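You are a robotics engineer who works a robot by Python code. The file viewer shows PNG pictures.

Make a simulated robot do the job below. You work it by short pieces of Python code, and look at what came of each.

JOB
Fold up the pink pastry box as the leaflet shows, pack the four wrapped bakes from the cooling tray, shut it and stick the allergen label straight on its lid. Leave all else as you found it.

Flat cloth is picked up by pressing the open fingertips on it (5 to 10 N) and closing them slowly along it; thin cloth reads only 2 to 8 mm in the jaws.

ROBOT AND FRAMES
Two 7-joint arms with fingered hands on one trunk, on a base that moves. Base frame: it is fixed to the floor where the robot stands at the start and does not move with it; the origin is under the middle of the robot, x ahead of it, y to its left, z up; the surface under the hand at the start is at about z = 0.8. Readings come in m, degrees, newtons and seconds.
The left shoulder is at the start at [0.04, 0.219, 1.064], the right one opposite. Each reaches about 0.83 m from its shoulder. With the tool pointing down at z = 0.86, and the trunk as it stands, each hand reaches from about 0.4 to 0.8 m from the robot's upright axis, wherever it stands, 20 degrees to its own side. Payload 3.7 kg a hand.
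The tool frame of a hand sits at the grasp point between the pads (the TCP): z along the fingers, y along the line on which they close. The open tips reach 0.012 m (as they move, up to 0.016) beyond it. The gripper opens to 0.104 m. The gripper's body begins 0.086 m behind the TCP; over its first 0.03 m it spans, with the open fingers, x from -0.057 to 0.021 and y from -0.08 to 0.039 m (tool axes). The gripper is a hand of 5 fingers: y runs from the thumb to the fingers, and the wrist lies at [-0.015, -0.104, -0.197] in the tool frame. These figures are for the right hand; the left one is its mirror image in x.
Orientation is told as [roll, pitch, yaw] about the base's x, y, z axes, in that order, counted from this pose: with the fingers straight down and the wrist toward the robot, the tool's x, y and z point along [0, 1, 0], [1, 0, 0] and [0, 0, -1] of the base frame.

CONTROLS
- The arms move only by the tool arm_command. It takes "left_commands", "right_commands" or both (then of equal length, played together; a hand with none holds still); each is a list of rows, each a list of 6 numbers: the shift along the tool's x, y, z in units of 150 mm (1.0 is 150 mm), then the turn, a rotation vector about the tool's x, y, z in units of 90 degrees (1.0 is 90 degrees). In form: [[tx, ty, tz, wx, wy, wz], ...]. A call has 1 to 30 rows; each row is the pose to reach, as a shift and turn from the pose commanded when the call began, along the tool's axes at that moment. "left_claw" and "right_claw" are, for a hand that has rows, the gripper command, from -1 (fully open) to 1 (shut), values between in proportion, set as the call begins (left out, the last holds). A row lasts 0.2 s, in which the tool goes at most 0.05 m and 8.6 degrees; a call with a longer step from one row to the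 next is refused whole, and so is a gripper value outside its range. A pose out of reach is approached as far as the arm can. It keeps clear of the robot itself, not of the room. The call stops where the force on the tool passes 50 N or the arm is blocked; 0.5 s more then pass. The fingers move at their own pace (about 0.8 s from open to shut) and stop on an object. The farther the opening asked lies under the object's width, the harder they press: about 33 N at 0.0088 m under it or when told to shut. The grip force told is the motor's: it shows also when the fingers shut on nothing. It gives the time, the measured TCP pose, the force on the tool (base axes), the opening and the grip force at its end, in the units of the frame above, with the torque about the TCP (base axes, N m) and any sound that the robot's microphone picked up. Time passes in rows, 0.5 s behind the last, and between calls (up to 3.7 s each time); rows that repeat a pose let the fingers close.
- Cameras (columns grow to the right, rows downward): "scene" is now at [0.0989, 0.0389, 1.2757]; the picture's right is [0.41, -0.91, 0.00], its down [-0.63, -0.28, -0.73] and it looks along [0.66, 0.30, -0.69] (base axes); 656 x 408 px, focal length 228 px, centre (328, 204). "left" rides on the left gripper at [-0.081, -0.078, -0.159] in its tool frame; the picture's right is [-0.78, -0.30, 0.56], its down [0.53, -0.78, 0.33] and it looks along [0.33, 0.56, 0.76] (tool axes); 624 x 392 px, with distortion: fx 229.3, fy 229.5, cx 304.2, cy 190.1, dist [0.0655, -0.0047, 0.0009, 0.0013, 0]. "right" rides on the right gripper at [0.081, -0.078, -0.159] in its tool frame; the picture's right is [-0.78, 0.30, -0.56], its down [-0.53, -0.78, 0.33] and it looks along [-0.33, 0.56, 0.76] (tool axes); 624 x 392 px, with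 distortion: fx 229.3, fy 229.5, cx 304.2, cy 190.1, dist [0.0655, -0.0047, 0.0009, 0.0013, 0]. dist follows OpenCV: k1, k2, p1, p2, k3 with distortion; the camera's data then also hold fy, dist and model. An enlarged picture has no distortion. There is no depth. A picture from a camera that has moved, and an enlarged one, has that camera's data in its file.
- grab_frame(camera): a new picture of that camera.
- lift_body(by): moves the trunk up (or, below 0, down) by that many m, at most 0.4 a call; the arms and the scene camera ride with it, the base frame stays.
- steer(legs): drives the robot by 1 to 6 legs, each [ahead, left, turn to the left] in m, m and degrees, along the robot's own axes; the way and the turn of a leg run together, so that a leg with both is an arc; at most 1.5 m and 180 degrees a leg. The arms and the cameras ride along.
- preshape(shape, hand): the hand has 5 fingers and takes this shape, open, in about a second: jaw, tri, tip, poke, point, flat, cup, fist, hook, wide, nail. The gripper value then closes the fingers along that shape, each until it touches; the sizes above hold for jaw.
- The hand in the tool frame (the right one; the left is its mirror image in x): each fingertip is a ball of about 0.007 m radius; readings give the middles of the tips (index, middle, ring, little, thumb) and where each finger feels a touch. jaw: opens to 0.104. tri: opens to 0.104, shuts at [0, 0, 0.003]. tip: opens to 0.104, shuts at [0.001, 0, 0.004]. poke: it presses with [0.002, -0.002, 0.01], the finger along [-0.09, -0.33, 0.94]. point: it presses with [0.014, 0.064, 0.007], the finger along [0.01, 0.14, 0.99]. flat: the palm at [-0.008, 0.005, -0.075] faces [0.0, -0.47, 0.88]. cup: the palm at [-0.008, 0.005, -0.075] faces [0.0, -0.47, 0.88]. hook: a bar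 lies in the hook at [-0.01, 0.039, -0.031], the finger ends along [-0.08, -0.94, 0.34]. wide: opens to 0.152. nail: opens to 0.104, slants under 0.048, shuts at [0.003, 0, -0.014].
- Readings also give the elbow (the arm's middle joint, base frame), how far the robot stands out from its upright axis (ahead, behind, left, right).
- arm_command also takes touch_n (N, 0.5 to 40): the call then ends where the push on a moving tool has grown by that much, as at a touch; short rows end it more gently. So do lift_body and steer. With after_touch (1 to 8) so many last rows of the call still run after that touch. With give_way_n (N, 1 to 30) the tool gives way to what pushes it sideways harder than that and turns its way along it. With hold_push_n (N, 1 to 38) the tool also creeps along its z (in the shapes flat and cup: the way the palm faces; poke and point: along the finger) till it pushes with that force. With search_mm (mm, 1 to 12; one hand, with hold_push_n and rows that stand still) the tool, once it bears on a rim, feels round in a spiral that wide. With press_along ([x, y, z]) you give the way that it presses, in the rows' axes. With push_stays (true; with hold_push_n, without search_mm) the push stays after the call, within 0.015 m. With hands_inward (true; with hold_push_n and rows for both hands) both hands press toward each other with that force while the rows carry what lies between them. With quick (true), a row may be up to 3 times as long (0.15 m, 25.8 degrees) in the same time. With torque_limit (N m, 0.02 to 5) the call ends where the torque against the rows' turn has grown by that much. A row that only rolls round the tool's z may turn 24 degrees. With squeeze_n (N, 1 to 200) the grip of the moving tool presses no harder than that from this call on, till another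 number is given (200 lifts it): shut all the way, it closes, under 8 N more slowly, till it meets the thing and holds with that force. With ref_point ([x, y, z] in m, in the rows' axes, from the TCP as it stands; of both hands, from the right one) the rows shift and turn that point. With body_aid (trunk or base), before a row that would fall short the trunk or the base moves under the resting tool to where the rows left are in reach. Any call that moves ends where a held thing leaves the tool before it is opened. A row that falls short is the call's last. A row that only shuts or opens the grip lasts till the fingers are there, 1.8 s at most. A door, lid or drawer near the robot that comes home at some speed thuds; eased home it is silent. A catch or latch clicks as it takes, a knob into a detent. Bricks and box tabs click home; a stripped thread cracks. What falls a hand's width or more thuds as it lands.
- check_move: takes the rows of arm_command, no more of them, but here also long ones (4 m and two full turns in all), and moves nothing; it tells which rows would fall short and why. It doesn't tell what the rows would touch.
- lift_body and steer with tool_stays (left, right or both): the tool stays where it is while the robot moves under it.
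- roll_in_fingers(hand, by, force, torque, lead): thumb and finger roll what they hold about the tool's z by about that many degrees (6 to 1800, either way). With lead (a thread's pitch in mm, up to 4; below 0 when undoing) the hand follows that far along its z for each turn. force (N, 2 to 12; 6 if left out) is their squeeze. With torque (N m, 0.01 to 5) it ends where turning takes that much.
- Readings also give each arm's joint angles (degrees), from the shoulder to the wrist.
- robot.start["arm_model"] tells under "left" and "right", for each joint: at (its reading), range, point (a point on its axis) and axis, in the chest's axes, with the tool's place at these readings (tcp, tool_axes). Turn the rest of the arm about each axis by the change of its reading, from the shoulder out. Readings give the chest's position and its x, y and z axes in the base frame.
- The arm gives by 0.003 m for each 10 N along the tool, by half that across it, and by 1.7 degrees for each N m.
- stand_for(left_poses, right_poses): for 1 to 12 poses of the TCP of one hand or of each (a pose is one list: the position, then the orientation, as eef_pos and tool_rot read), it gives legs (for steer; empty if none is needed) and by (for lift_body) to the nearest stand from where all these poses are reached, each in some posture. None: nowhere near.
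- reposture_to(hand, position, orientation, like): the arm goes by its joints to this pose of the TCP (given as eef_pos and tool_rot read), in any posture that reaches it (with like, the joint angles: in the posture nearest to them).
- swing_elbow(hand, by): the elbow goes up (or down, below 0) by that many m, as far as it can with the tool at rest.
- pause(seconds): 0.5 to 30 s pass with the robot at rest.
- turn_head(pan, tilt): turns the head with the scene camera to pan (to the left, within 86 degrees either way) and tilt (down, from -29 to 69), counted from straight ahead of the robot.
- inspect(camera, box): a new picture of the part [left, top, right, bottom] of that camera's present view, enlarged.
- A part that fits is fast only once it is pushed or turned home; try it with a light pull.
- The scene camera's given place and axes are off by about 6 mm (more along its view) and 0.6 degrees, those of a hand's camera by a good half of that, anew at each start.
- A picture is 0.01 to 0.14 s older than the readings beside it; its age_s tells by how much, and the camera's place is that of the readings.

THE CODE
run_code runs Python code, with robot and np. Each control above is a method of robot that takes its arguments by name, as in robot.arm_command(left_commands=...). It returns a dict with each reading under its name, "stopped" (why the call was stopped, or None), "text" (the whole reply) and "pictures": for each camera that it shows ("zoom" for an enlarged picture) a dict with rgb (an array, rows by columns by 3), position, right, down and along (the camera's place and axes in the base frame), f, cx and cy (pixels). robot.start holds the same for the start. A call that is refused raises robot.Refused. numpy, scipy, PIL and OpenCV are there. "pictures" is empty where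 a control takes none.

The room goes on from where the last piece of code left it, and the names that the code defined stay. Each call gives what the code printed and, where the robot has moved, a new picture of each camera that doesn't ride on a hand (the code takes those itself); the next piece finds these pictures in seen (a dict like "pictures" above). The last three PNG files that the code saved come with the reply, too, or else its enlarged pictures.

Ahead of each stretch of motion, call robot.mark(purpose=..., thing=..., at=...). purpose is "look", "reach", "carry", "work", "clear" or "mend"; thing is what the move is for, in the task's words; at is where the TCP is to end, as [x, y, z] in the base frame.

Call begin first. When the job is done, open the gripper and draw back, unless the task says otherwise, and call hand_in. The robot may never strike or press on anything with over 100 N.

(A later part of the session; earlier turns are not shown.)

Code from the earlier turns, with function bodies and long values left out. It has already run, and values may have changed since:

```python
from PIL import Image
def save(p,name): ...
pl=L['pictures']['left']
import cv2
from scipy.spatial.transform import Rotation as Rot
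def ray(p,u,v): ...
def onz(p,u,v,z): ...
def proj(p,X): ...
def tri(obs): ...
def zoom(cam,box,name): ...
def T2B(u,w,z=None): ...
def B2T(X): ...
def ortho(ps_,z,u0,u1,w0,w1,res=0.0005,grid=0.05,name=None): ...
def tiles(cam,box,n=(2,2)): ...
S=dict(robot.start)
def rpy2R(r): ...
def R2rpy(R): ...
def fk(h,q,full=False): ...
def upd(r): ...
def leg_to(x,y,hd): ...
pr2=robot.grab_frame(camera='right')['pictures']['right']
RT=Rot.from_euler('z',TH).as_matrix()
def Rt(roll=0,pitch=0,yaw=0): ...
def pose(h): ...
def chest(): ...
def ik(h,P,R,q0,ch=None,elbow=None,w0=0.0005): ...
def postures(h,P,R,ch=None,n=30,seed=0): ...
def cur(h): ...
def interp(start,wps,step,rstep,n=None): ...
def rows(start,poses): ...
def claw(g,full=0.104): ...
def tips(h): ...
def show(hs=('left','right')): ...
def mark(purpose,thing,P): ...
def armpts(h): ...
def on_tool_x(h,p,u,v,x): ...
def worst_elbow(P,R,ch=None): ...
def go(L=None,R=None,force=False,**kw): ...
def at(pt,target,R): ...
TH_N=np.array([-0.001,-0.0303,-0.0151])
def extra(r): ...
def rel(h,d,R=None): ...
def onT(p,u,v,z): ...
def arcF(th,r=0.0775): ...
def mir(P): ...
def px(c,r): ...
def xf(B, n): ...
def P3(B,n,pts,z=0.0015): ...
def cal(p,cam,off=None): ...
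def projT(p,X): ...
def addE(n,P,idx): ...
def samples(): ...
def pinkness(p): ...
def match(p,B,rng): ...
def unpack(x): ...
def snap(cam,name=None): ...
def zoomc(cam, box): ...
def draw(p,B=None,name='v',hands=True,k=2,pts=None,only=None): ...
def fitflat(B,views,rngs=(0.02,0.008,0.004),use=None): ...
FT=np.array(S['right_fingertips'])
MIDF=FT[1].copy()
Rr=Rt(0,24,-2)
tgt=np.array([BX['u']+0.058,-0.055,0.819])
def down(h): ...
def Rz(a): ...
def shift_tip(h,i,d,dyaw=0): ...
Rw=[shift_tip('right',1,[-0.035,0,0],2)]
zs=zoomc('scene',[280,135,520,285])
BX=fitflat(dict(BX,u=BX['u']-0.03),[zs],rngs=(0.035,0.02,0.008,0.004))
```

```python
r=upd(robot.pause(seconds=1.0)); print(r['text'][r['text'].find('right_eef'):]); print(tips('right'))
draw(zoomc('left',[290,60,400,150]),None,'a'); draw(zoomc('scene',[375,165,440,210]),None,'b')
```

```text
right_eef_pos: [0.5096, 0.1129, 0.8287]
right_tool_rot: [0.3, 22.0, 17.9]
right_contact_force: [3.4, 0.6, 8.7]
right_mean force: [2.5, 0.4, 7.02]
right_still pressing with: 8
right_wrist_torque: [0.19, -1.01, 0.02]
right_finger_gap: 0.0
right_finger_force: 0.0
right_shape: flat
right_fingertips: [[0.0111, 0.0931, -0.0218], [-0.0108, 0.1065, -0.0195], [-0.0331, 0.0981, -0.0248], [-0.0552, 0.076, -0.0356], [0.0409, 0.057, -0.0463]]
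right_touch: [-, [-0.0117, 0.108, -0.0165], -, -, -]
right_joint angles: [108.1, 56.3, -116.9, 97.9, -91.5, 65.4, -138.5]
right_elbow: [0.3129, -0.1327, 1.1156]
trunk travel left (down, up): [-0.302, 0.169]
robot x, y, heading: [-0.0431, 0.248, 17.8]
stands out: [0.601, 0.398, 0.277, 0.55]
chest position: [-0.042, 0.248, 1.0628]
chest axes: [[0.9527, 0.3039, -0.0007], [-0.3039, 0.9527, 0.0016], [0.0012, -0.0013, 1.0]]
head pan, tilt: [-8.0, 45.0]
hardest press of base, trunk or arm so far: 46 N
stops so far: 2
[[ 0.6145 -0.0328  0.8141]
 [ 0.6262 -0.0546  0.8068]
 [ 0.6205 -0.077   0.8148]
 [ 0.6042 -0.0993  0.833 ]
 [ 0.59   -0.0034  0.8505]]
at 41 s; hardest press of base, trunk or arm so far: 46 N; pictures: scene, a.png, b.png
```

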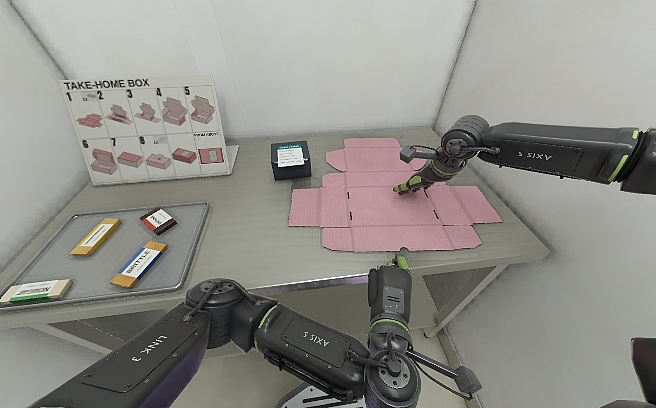

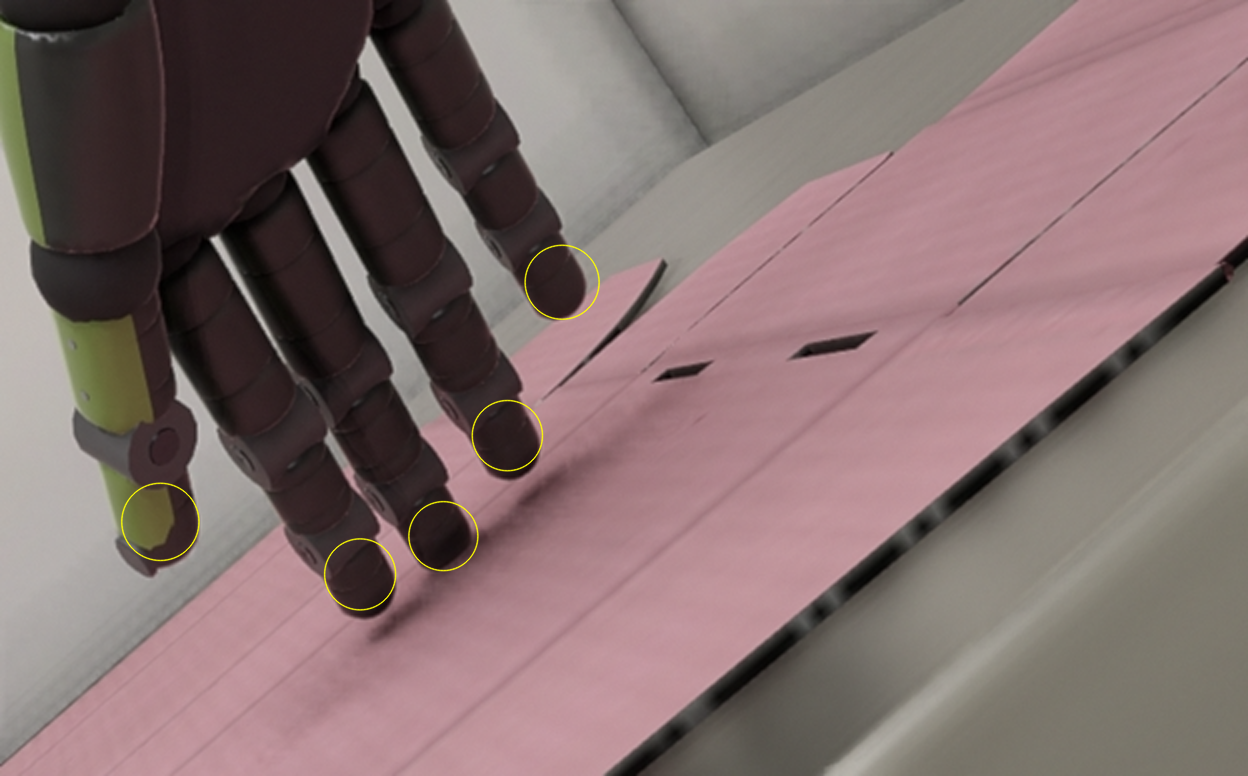

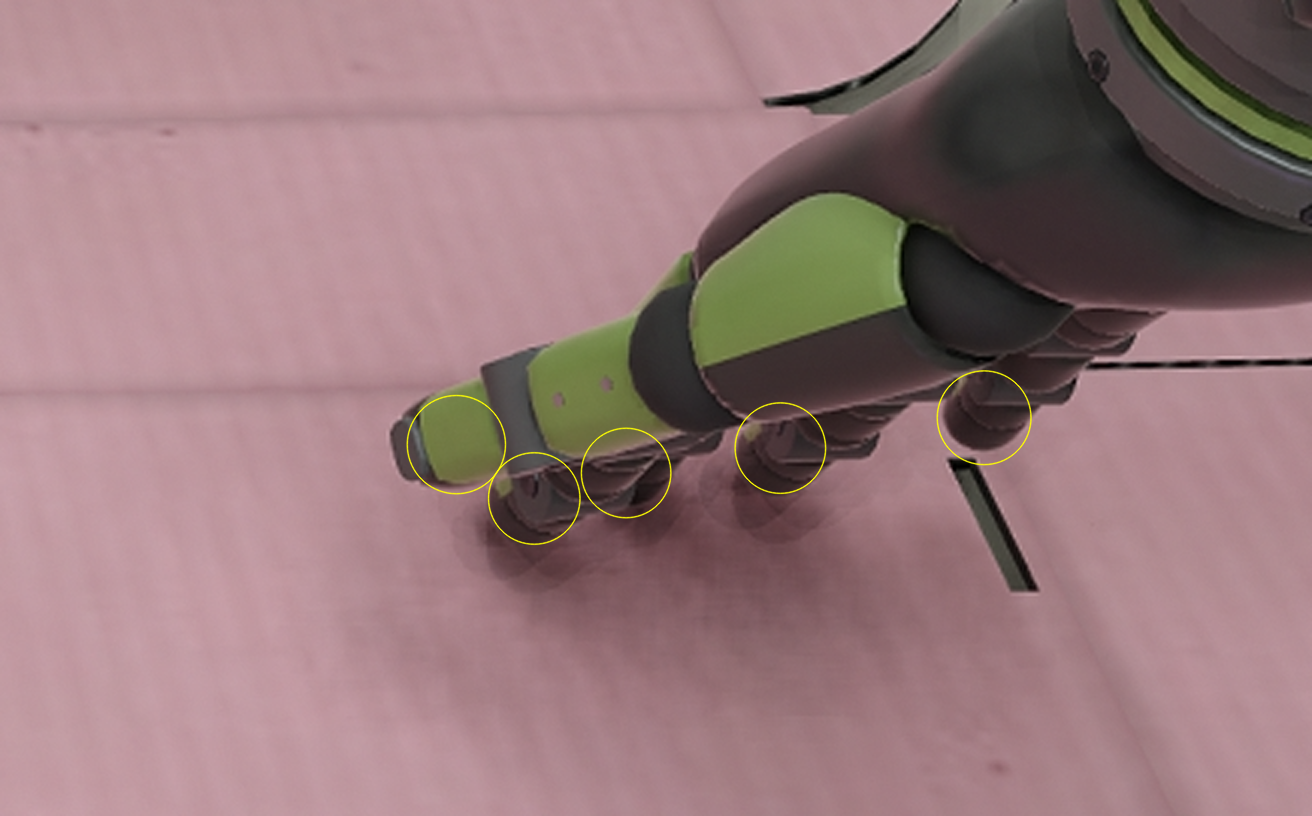

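```python
def triT(obs):
    X,e=tri(obs); return RT.T@X,np.round(e,4)
pa=zoomc('scene',[262,135,322,188]); draw(pa,None,'a',hands=False)
plc=cal(pl,'left'); prc=cal(pr2,'right')
for p,n,box in ((plc,'b',(270,80,370,180)),(prc,'c',(210,50,310,150))):
    l,t,rr,bb=box; im=cv2.resize(p['rgb'][t:bb,l:rr],None,fx=8,fy=8,interpolation=cv2.INTER_CUBIC); Image.fromarray(im).save(n+'.png')
```

```text
at 41 s; hardest press of base, trunk or arm so far: 46 N; pictures: a.png, b.png, c.png
```

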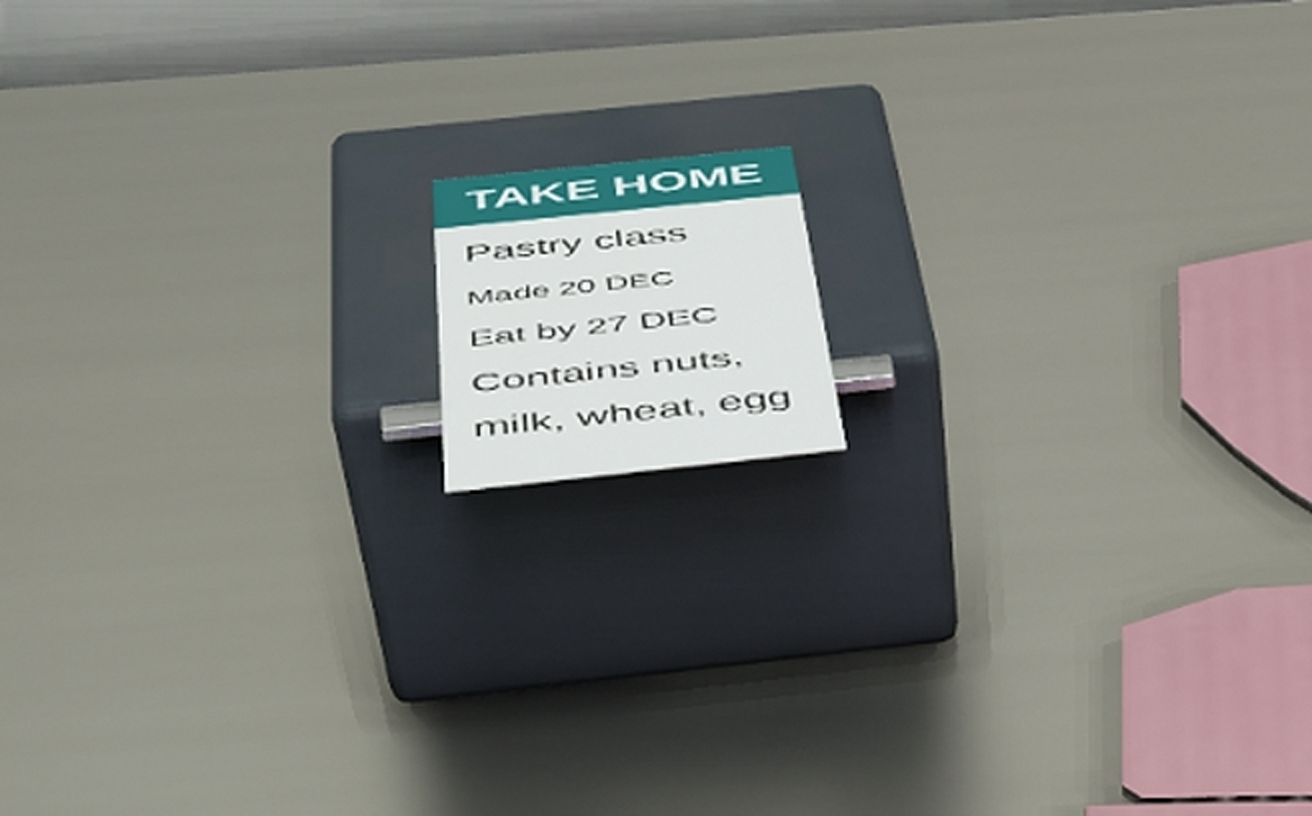

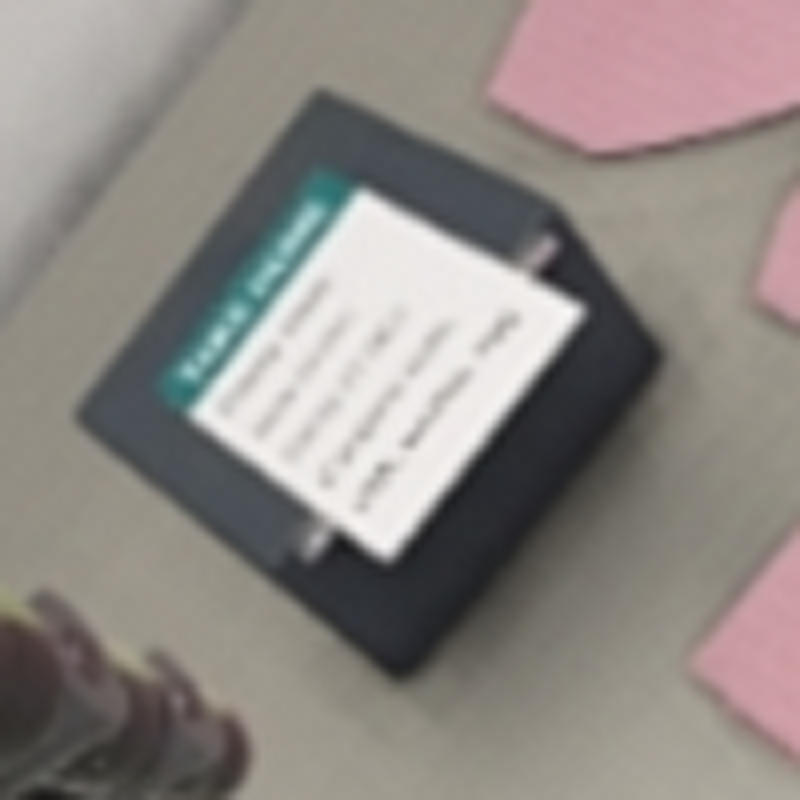

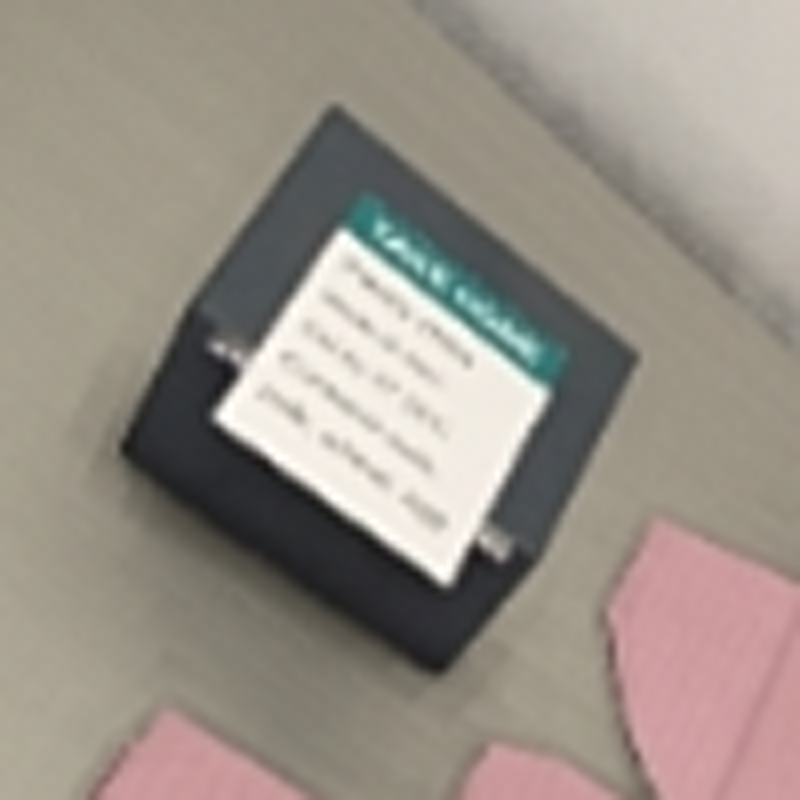

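```python
def h2(u,v): return ((u+0.5)/2-0.5,(v+0.5)/2-0.5)
def c8(u,v,l,t): return (l+(u+0.5)/8-0.5,t+(v+0.5)/8-0.5)
LAB={}
for n,a,b,c in [('NL',(444,492),(390,565),(210,418)),('NR',(847,449),(589,306),(449,590)),('FL',(432,181),(156,393),(360,194)),('FR',(792,146),(322,166),(570,352)),('barL',(382,424),(303,555),(210,343)),('barR',(893,371),(553,238),(512,550))]:
    LAB[n]=triT([(pa,*h2(*a)),(plc,*c8(*b,270,80)),(prc,*c8(*c,210,50))]); print(n,LAB[n])
print(onT(pa,*h2(400,702),0.8),onT(pa,*h2(955,638),0.8),onT(pa,*h2(335,135),0.875),onT(pa,*h2(878,86),0.875))
```

```text
NL (array([0.6971, 0.3196, 0.8795]), array([0.0008, 0.    , 0.0008]))
NR (array([0.7033, 0.2431, 0.8783]), array([0.0002, 0.0006, 0.0005]))
FL (array([0.8093, 0.3259, 0.8792]), array([0.0012, 0.0001, 0.0011]))
FR (array([0.8203, 0.2497, 0.876 ]), array([0.0006, 0.001 , 0.0016]))
barL (array([0.7206, 0.3318, 0.8798]), array([0.0006, 0.001 , 0.0011]))
barR (array([0.7333, 0.2331, 0.8752]), array([0.0004, 0.0012, 0.0016]))
[0.7362 0.3417 0.8   ] [0.7429 0.224  0.8   ] [0.8387 0.3471 0.875 ] [0.8442 0.2295 0.875 ]
at 41 s; hardest press of base, trunk or arm so far: 46 N; pictures: none, as the robot has not moved
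```

```python
IX_O=np.array([-0.003,0.058,0.003])
hp=P3(BX,'base',(0.078,0.216))[0]; print(hp)
Rl=Rt(0,5,-3)
tg=np.array([hp[0]+0.015,hp[1],0.818])
Lw=[at(TH_N,[0.32,0.09,0.84],Rt(0,-32,-20)),([0.42,0.17,0.865],Rt(0,-12,-14)),at(IX_O,tg+[-0.04,0,0.012],Rl),at(IX_O,tg+[-0.012,0,0.004],Rl)]
go(L=Lw,check=True)
mark('reach','pink pastry box',Lw[-1][0])
r=go(L=Lw,lg=0.10); print(S['left_fingertips']); print(tips('left'))
draw(snap('left'),BX,'l'); draw(zoomc('scene',[250,130,400,250]),BX,'a')
```

```text
[0.681  0.2152 0.803 ]
10 every row is in reach
left fingertips at the last pose, as now bent (base frame): [[0.556, 0.405, 0.84], [0.525, 0.407, 0.876], [0.518, 0.422, 0.884], [0.515, 0.433, 0.891], [0.499, 0.39, 0.846]]
stopped: None {'right_still pressing with': 8, 'right_touch': [None, [-0.0116, 0.1072, -0.0137], None, None, None]}
left P [0.6226 0.2203 0.8279] rpy [-0.2  5.4 -3.2] F [-0.8  0.2 -1. ] T [-0.03  0.02  0.  ] gap 0.0964 ff 0.1 el [0.38 0.48 0.97] q [ 72   5 -67  72  40 -85  55]
[[0.0, 0.0514, 0.0037], [0.0083, -0.0042, -0.0471], [0.0249, -0.0084, -0.0551], [0.0367, -0.0076, -0.0619], [-0.0004, -0.0571, 0.0015]]
[[0.6733 0.2175 0.8194]
 [0.6233 0.2287 0.8752]
 [0.6208 0.2455 0.8835]
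 [0.6229 0.2573 0.8901]
 [0.5656 0.2231 0.8318]]
at 43 s; hardest press of base, trunk or arm so far: 46 N; pictures: scene, l.png, a.png
```

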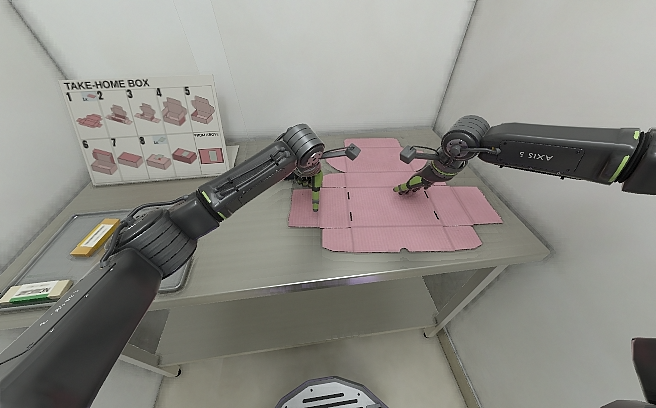

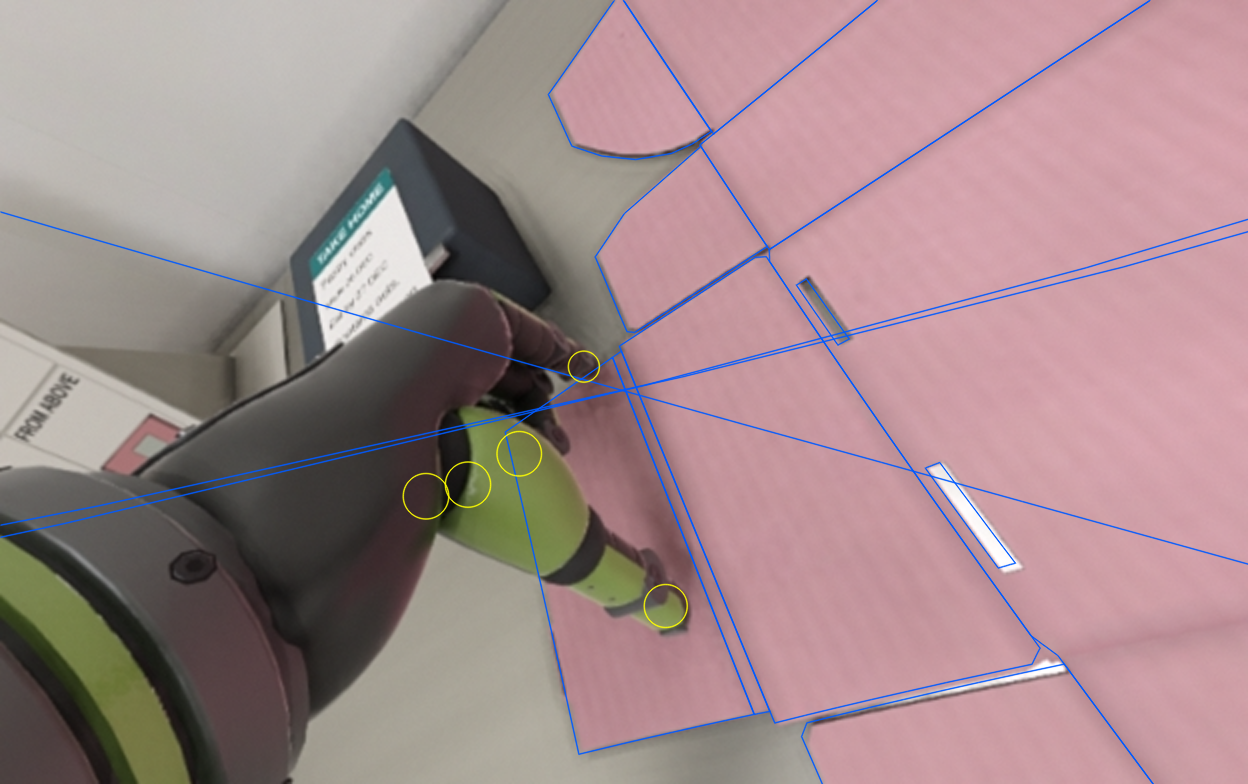

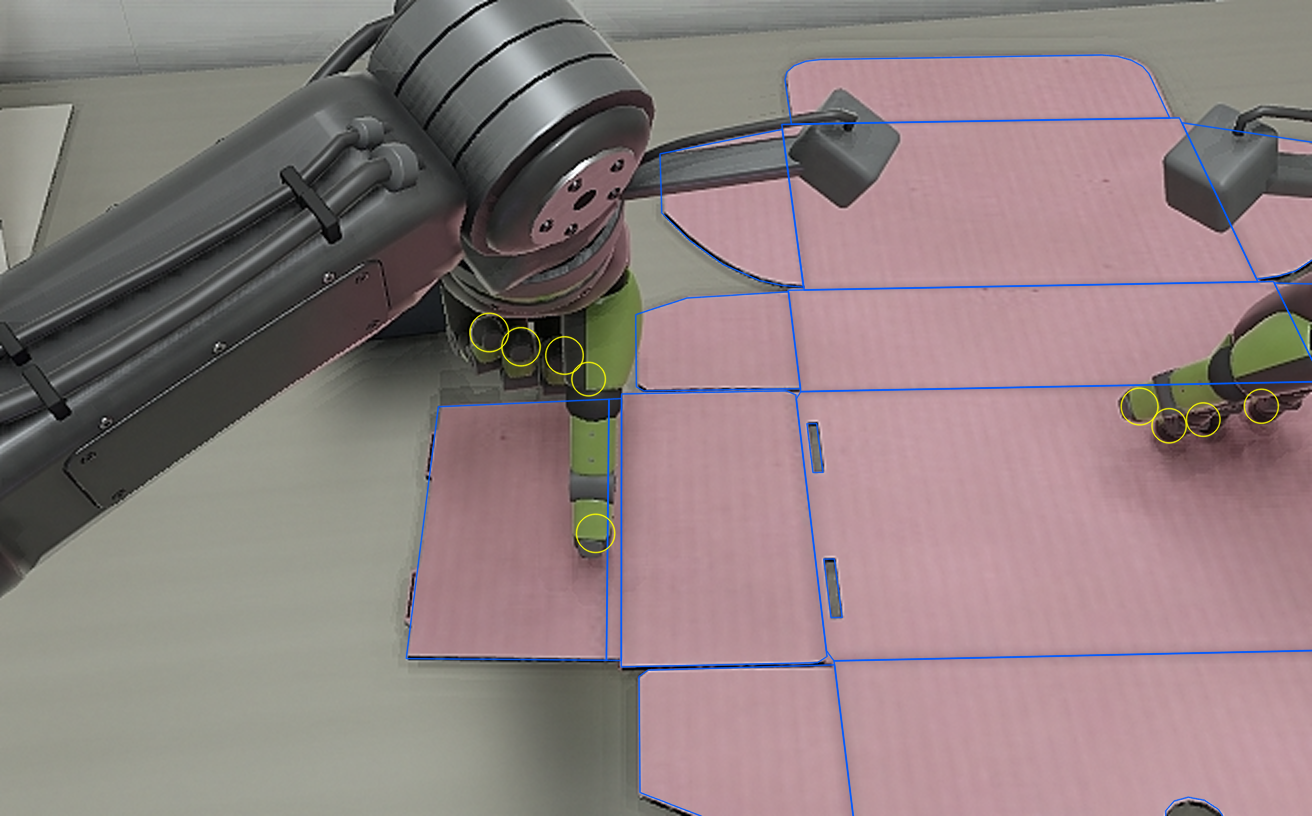

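```python
_proj=proj
def proj(p,X):
    uv=_proj(p,X); D=np.atleast_2d(np.array(X,float))-np.array(p['position']); c=(D@np.array(p['along']))/np.linalg.norm(D,axis=1)
    uv[c<0.42]=1e5; return uv
def tipgo(h,i,tgt,R=None):
    R=cur(h)[1] if R is None else R; return at(S[h+'_fingertips'][i],tgt,R)
mark('reach','pink pastry box',tipgo('left',0,[0.695,0.216,0.808])[0])
r=go(L=[tipgo('left',0,[0.695,0.216,0.817]),tipgo('left',0,[0.695,0.216,0.803])],step=0.005,touch_n=2.5); print(tips('left')[0])
t=tips('left')[0]
if t[2]<0.8102:
    Lw=[shift_tip('left',0,[-0.016,0,0.0002]),shift_tip('left',0,[-0.112,0.009,0.0002])]
    Rw=[shift_tip('right',1,[-0.073,0.004,0])]
    mark('work','pink pastry box',Lw[-1][0])
    r=go(L=Lw,R=Rw,step=0.012); print(tips('left')[0],tips('right')[1],S['stands out'])
zs=zoomc('scene',[270,135,520,290]); BX=fitflat(dict(BX,u=0.505,yaw=-1),[zs],rngs=(0.035,0.02,0.008,0.004)); draw(zs,BX,'a'); draw(snap('left'),BX,'l')
```

```text
stopped: stopped in row 8 (left hand): the force on the tool changed by as much as was asked; the commanded pose now lies on the row's line, as far along as the tool got {'left_touch': [[-0.0005, 0.0584, 0.009], None, None, None, None], 'right_still pressing with': 8, 'right_touch': [None, [-0.011, 0.1089, -0.0153], None, None, None]}
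left P [0.6457 0.2215 0.8157] rpy [-0.1  5.1 -3.2] F [-0.6  0.9  1.6] T [ 0.02 -0.05  0.01] gap 0.0976 ff 0.0 el [0.38 0.47 0.98] q [ 72   3 -67  64  39 -81  52]
[0.7022 0.2167 0.8079]
stopped: None {'left_touch': [[0.0, 0.0552, 0.0083], None, None, None, None], 'right_touch': [None, [-0.0097, 0.1067, -0.0139], None, None, None]}
left P [0.5322 0.2282 0.8157] rpy [-0.1  4.6 -3. ] F [1.4 0.6 3.3] T [ 0.01 -0.24  0.02] gap 0.0958 ff 0.1 el [0.36 0.52 0.94] q [ 65  12 -69  98  36 -96  67]
right P [ 0.4457 -0.0408  0.8316] rpy [ 0.1 22.5  0.4] F [ 1.9 -1.3  4.4] T [-0.06 -0.56  0.02] gap 0.0 ff 0.2 el [ 0.21 -0.25  1.11] q [ 111   66 -117  115  -97   70 -130]
[0.586  0.2251 0.8085] [ 0.5499 -0.0502  0.808 ] [0.561, 0.397, 0.332, 0.578]
fit {'u': 0.5051, 'w': 0.0078, 'yaw': -0.9336} 18 0.41825464694435777
at 48 s; hardest press of base, trunk or arm so far: 46 N; pictures: scene, a.png, l.png
```

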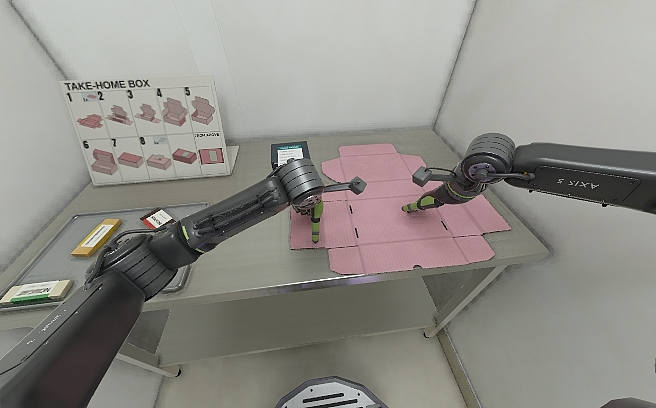

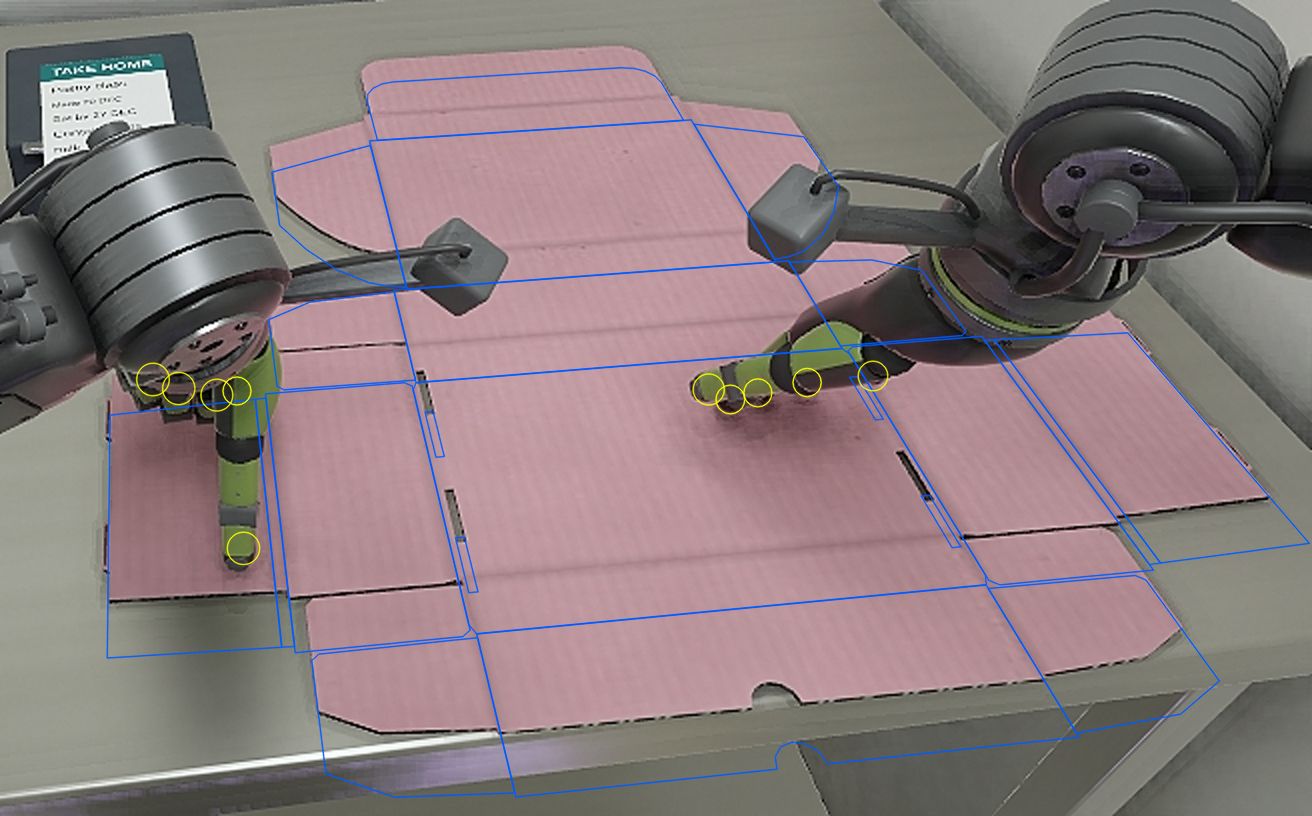

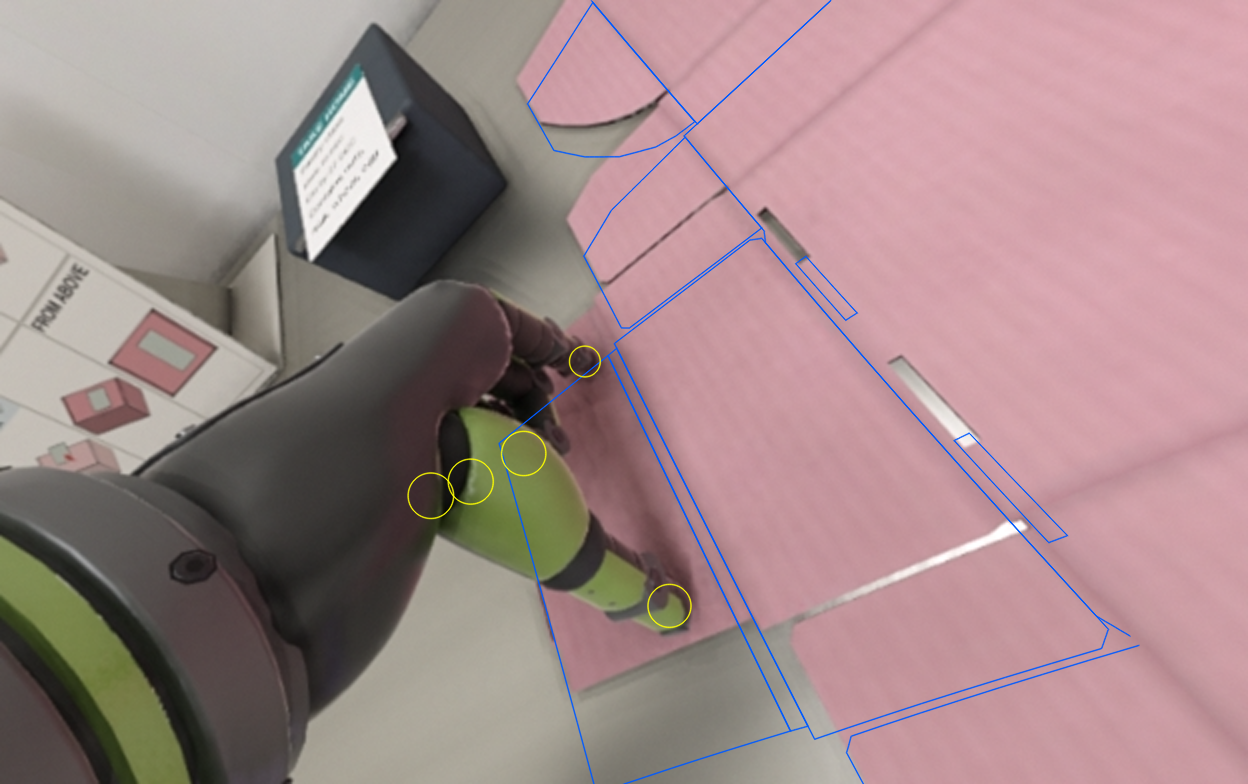

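```python
BX=fitflat(dict(u=0.533,w=0.008,yaw=-0.9),[zs],rngs=(0.02,0.008,0.004))
hl=P3(BX,'base',(0.077,0.235))[0]; hr=P3(BX,'base',(0.154,-0.163))[0]; print(hl,hr)
Rr=Rt(0,36,-18)
tl_=np.array([hl[0]+0.017,hl[1],0.8075]); tr_=np.array([hr[0]+0.017,hr[1],0.8068])
IXc=np.array([0.0,0.0565,0.0025]); MIDF=np.array([-0.0108,0.1045,-0.0175])
tL,tR=tips('left')[0],tips('right')[1]; RL=Rt(0,5,-3)
Lw=[at(IXc,tL+[0,0,0.014],RL),at(IXc,tl_+[0,0,0.016],RL),at(IXc,tl_+[0,0,0.008],RL)]
Rw=[at(MIDF,tR+[0.005,0,0.02],cur('right')[1]),at(MIDF,tr_+[-0.01,0.005,0.025],Rr),at(MIDF,tr_+[0,0,0.009],Rr)]
print(worst_elbow(*Rw[-1])); go(Lw,Rw,check=True)
mark('mend','pink pastry box',Rw[-1][0])
r=go(Lw,Rw,step=0.03); print(tips('left')[0],tips('right')[:3],S['right_fingertips'],S['left_fingertips'])
draw(snap('left'),BX,'l'); draw(snap('right'),BX,'r')
```

```text
fit {'u': 0.5329, 'w': 0.0075, 'yaw': -1.0056} 108 0.35753302098556705
[0.614  0.2411 0.803 ] [ 0.684  -0.1582  0.803 ]
(np.float64(-0.14056002129122486), np.float64(-0.14269474001352395))
6 every row is in reach
left fingertips at the last pose, as now bent (base frame): [[0.528, 0.42, 0.814], [0.473, 0.415, 0.869], [0.467, 0.43, 0.878], [0.464, 0.441, 0.885], [0.42, 0.392, 0.826]]
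right fingertips at the last pose, as now bent (base frame): [[0.707, 0.079, 0.816], [0.714, 0.058, 0.806], [0.712, 0.035, 0.816], [0.702, 0.014, 0.839], [0.694, 0.11, 0.858]]
left P [0.5749 0.2458 0.822 ] rpy [ 0.   5.4 -3. ] F [-0.6  0.4  0.9] T [ 0.01 -0.03 -0.01] gap 0.0924 ff 0.1 el [0.37 0.52 0.95] q [ 68  12 -66  89  38 -92  60]
right P [ 0.6152 -0.1181  0.8583] rpy [ -0.1  37.5 -18.1] F [-1.1  0.4  0.3] T [-0.04 -0.03  0.  ] gap 0.0 ff 0.1 el [ 0.35 -0.12  1.1 ] q [  98   33 -112   35  -72   86 -162]
[0.6306 0.2412 0.814 ] [[ 0.7015 -0.1351  0.8171]
 [ 0.6992 -0.1575  0.8086]
 [ 0.6933 -0.1784  0.8183]] [[0.0106, 0.0943, -0.0205], [-0.0114, 0.1033, -0.0166], [-0.0331, 0.0981, -0.0248], [-0.0552, 0.076, -0.0356], [0.0409, 0.057, -0.0463]] [[-0.0017, 0.0563, 0.0027], [0.0083, -0.0042, -0.0471], [0.0255, -0.0072, -0.0552], [0.0367, -0.0076, -0.0619], [-0.0004, -0.0571, 0.0015]]
at 51 s; hardest press of base, trunk or arm so far: 46 N; pictures: scene, l.png, r.png
```

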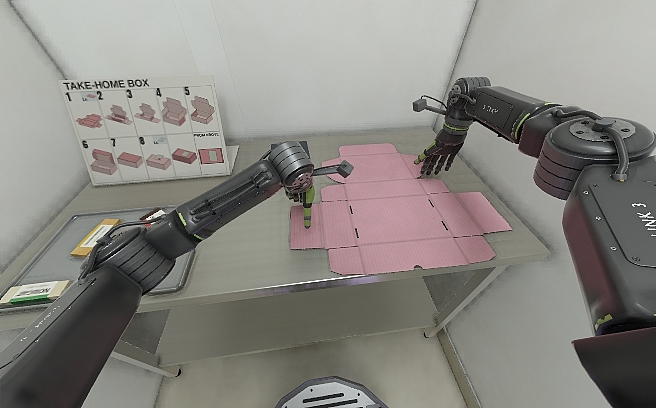

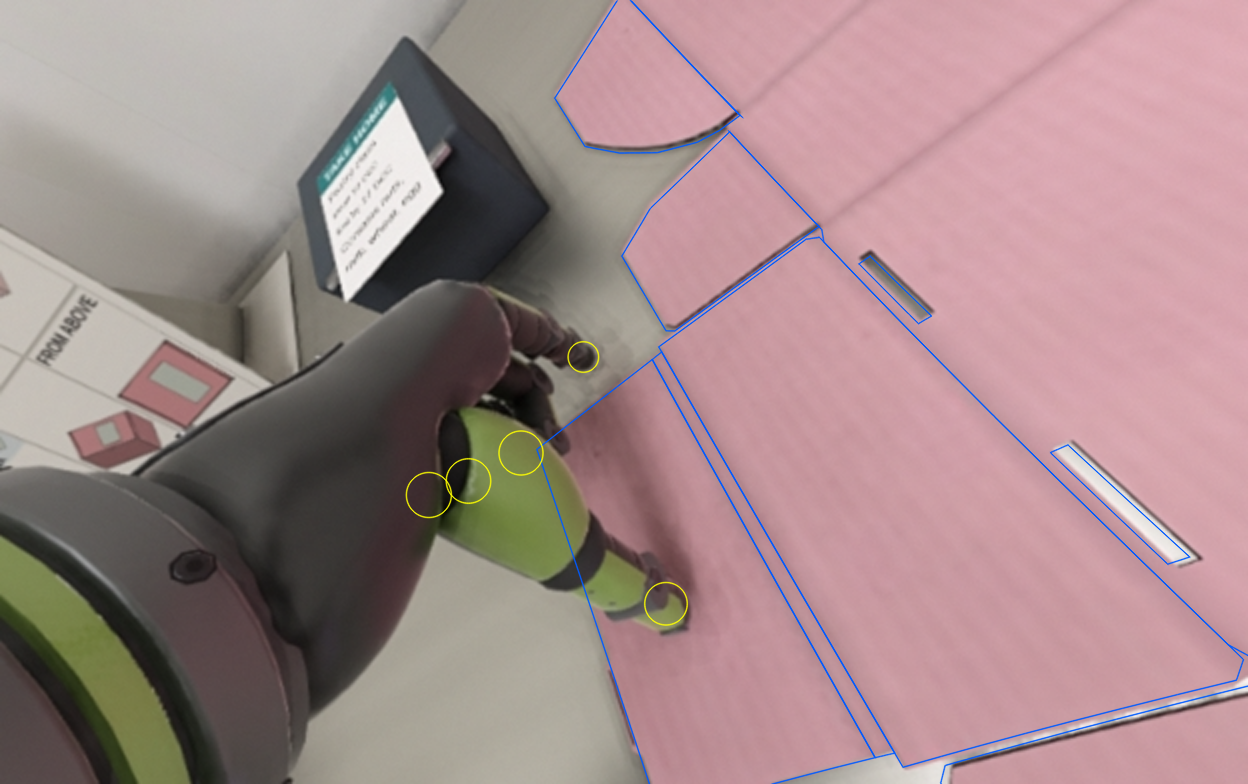

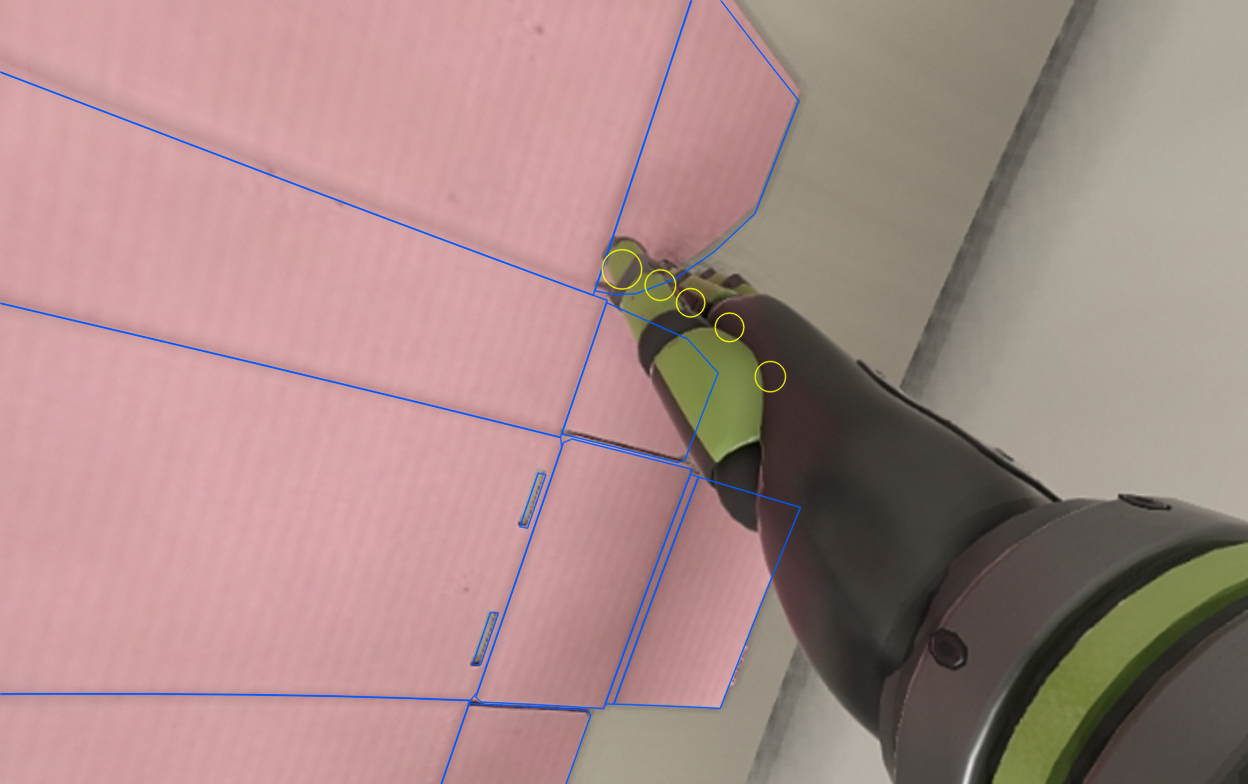

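```python
mark('work','pink pastry box',pose('left')[0]+[-0.118,0,-0.006])
r=go(L=rel('left',[-0.0055,0,-0.0072]),R=rel('right',[0,0,-0.0042]),step=0.004); print(tips('left')[0],tips('right')[1])
r=upd(robot.steer(legs=[[-0.11,0,0]])); extra(r); show(); print(tips('left')[0],tips('right')[1],chest()[0])
zs=zoomc('scene',[270,125,520,280]); BX=fitflat(dict(BX,u=0.433,yaw=0),[zs],rngs=(0.025,0.008,0.004)); draw(zs,BX,'a')
```

```text
stopped: None {'right_touch': [None, [-0.0088, 0.111, -0.0159], None, None, None]}
left P [0.5686 0.2462 0.8154] rpy [ 0.   5.4 -3. ] F [-0.4  0.2  0.3] T [-0.01 -0.05 -0.04] gap 0.0924 ff 0.0 el [0.36 0.52 0.95] q [ 66  13 -67  90  38 -92  61]
right P [ 0.6146 -0.1188  0.8536] rpy [ -0.3  37.1 -18.2] F [-0.   0.6  2.8] T [-0.13 -0.2  -0.03] gap 0.0 ff 0.2 el [ 0.35 -0.12  1.09] q [  98   33 -112   36  -72   85 -161]
[0.6242 0.2416 0.8074] [ 0.7025 -0.1591  0.8044]
stopped: None {'left_touch': [[-0.0001, 0.0564, 0.008], None, None, None, None], 'right_touch': [None, [-0.0097, 0.1133, -0.0185], None, None, None]}
left P [0.4636 0.2447 0.8175] rpy [-0.1  5.2 -3. ] F [-1.6 -0.3  2.5] T [-0.02 -0.12 -0.03] gap 0.0968 ff 0.1 el [0.26 0.52 0.95] q [ 67  13 -67  90  37 -92  61]
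right P [ 0.5109 -0.1203  0.8554] rpy [ -0.3  36.4 -18.6] F [-1.7 -1.1  5.7] T [-0.26 -0.46 -0.08] gap 0.0 ff 0.0 el [ 0.25 -0.12  1.09] q [  98   33 -112   36  -72   85 -161]
[0.5183 0.2421 0.8091] [ 0.6019 -0.1622  0.8096] [-0.0718  0.2482  1.0654]
fit {'u': 0.4544, 'w': 0.0043, 'yaw': 1.8065} 123 0.3758844165720326
at 56 s; hardest press of base, trunk or arm so far: 46 N; pictures: scene, a.png
```

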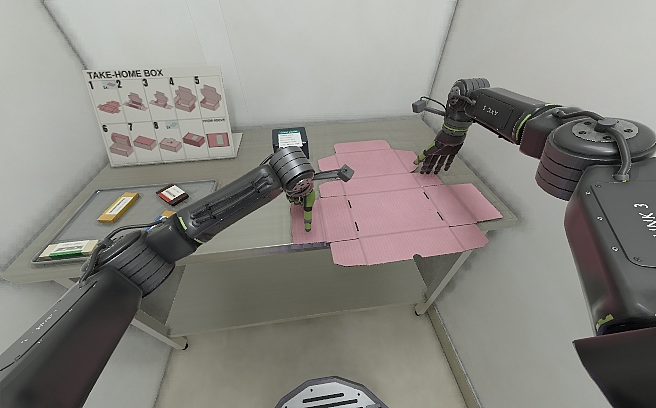

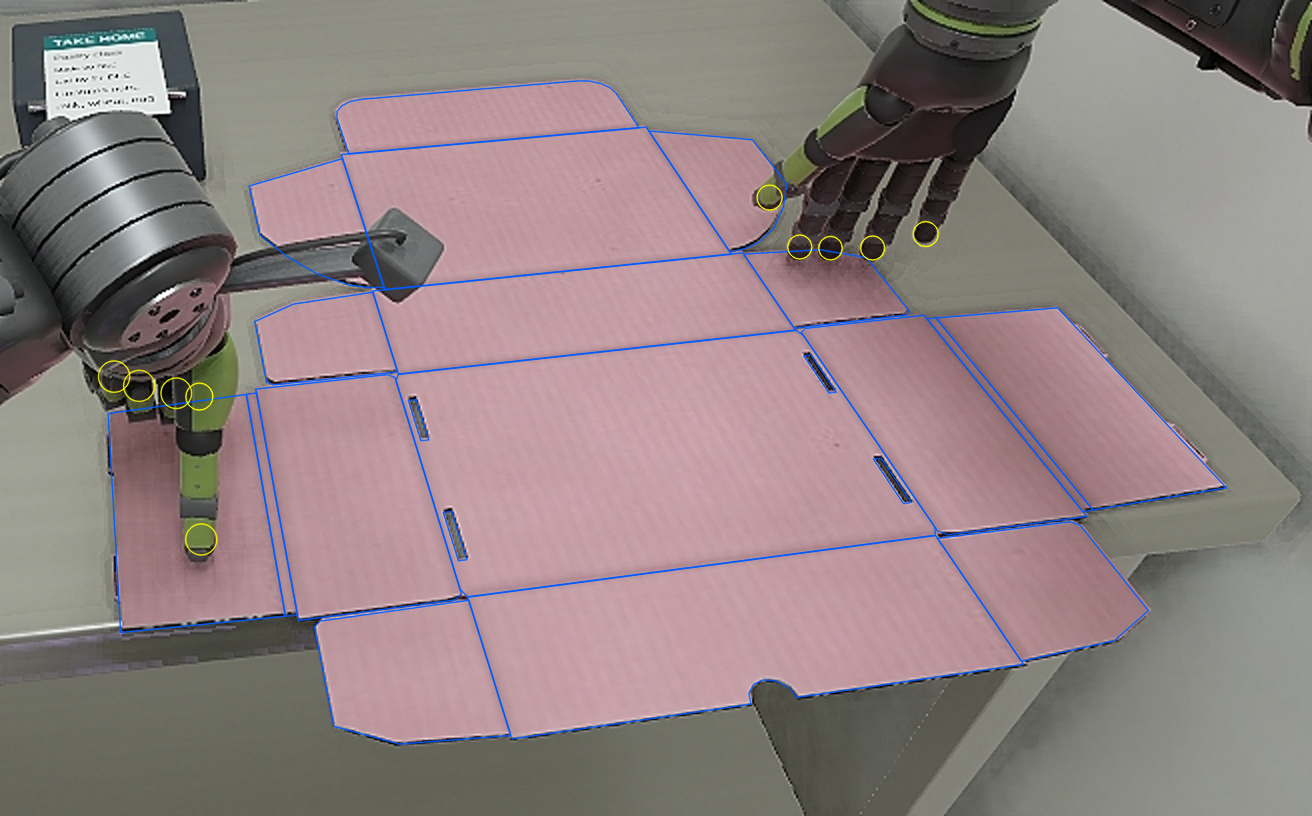

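```python
def bp(X,Y,z): 
    p=P3(dict(u=BX['u'],w=BX['w'],yaw=BX['yaw']),'base',(X,Y))[0]; p[2]=z; return p
Rr=Rt(0,36,-8); Rl=Rt(0,-35,-20)
tL,tR=tips('left')[0],tips('right')[1]
Rw=[at(MIDF,tR+[0,0,0.02],cur('right')[1]),at(MIDF,bp(0.06,-0.07,0.835),Rr),at(MIDF,bp(0.042,-0.058,0.816),Rr)]
Lw=[(cur('left')[0]+[0,0,0.025],cur('left')[1]),at(TH_N,bp(-0.15,0.13,0.86),Rt(0,-15,-15)),at(TH_N,bp(-0.182,0.09,0.83),Rt(0,-33,-20)),at(TH_N,bp(-0.182,0.08,0.79),Rl)]
go(Lw,Rw,check=True)
mark('reach','front wall of the box',Lw[-1][0])
r=go(Lw,Rw,lg=0.044,step=0.03); print(tips('left')[[0,4]],tips('right')[1],S['stands out'])
mark('work','pink pastry box',pose('right')[0]-[0,0,0.01])
r=go(R=rel('right',[0,0,-0.008]),hold=5,hold_push_n=12,press_along=down('right'),push_stays=True)
zs=zoomc('scene',[270,125,520,280]); BX=fitflat(BX,[zs],rngs=(0.008,0.004)); draw(zs,BX,'a'); draw(snap('left'),BX,'l')
```

```text
9 every row is in reach
left fingertips at the last pose, as now bent (base frame): [[0.314, 0.153, 0.824], [0.237, 0.165, 0.83], [0.231, 0.182, 0.835], [0.226, 0.193, 0.84], [0.221, 0.157, 0.76]]
right fingertips at the last pose, as now bent (base frame): [[0.479, 0.119, 0.826], [0.496, 0.1, 0.819], [0.492, 0.077, 0.826], [0.486, 0.054, 0.849], [0.461, 0.147, 0.869]]
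left P [0.2997 0.0682 0.7943] rpy [  0.4 -35.  -20.2] F [-0.1 -0.5  1. ] T [0.01 0.02 0.  ] gap 0.044 ff 0.1 el [0.21 0.43 0.87] q [ 51  -4 -97 108 -21 -95  82]
right P [ 0.4049 -0.0299  0.8642] rpy [ 0.  36.1 -8.1] F [ 0.5  0.3 -0.3] T [ 0.03 -0.02 -0.01] gap 0.0 ff 0.1 el [ 0.19 -0.2   1.12] q [ 108   49 -113   87  -79   81 -137]
[[0.3144 0.0619 0.8219]
 [0.2688 0.0783 0.7894]] [ 0.4993 -0.0549  0.8163] [0.579, 0.397, 0.275, 0.524]
stopped: None {'left_mean force': [0.15, -0.13, -0.11], 'right_mean force': [-3.08, -1.31, 10.3], 'right_still pressing with': 12, 'right_touch': [None, [-0.0088, 0.1121, -0.0171], None, None, None]}
right P [ 0.4067 -0.0286  0.8523] rpy [-0.1 34.2 -8.3] F [-3.9 -1.  11.3] T [-0.31 -0.91 -0.13] gap 0.0 ff 0.0 el [ 0.18 -0.2   1.12] q [ 106   50 -113   88  -81   78 -136]
fit {'u': 0.4546, 'w': 0.0046, 'yaw': 1.6811} 114 0.39500017942440063
at 61 s; hardest press of base, trunk or arm so far: 46 N; pictures: scene, a.png, l.png
```

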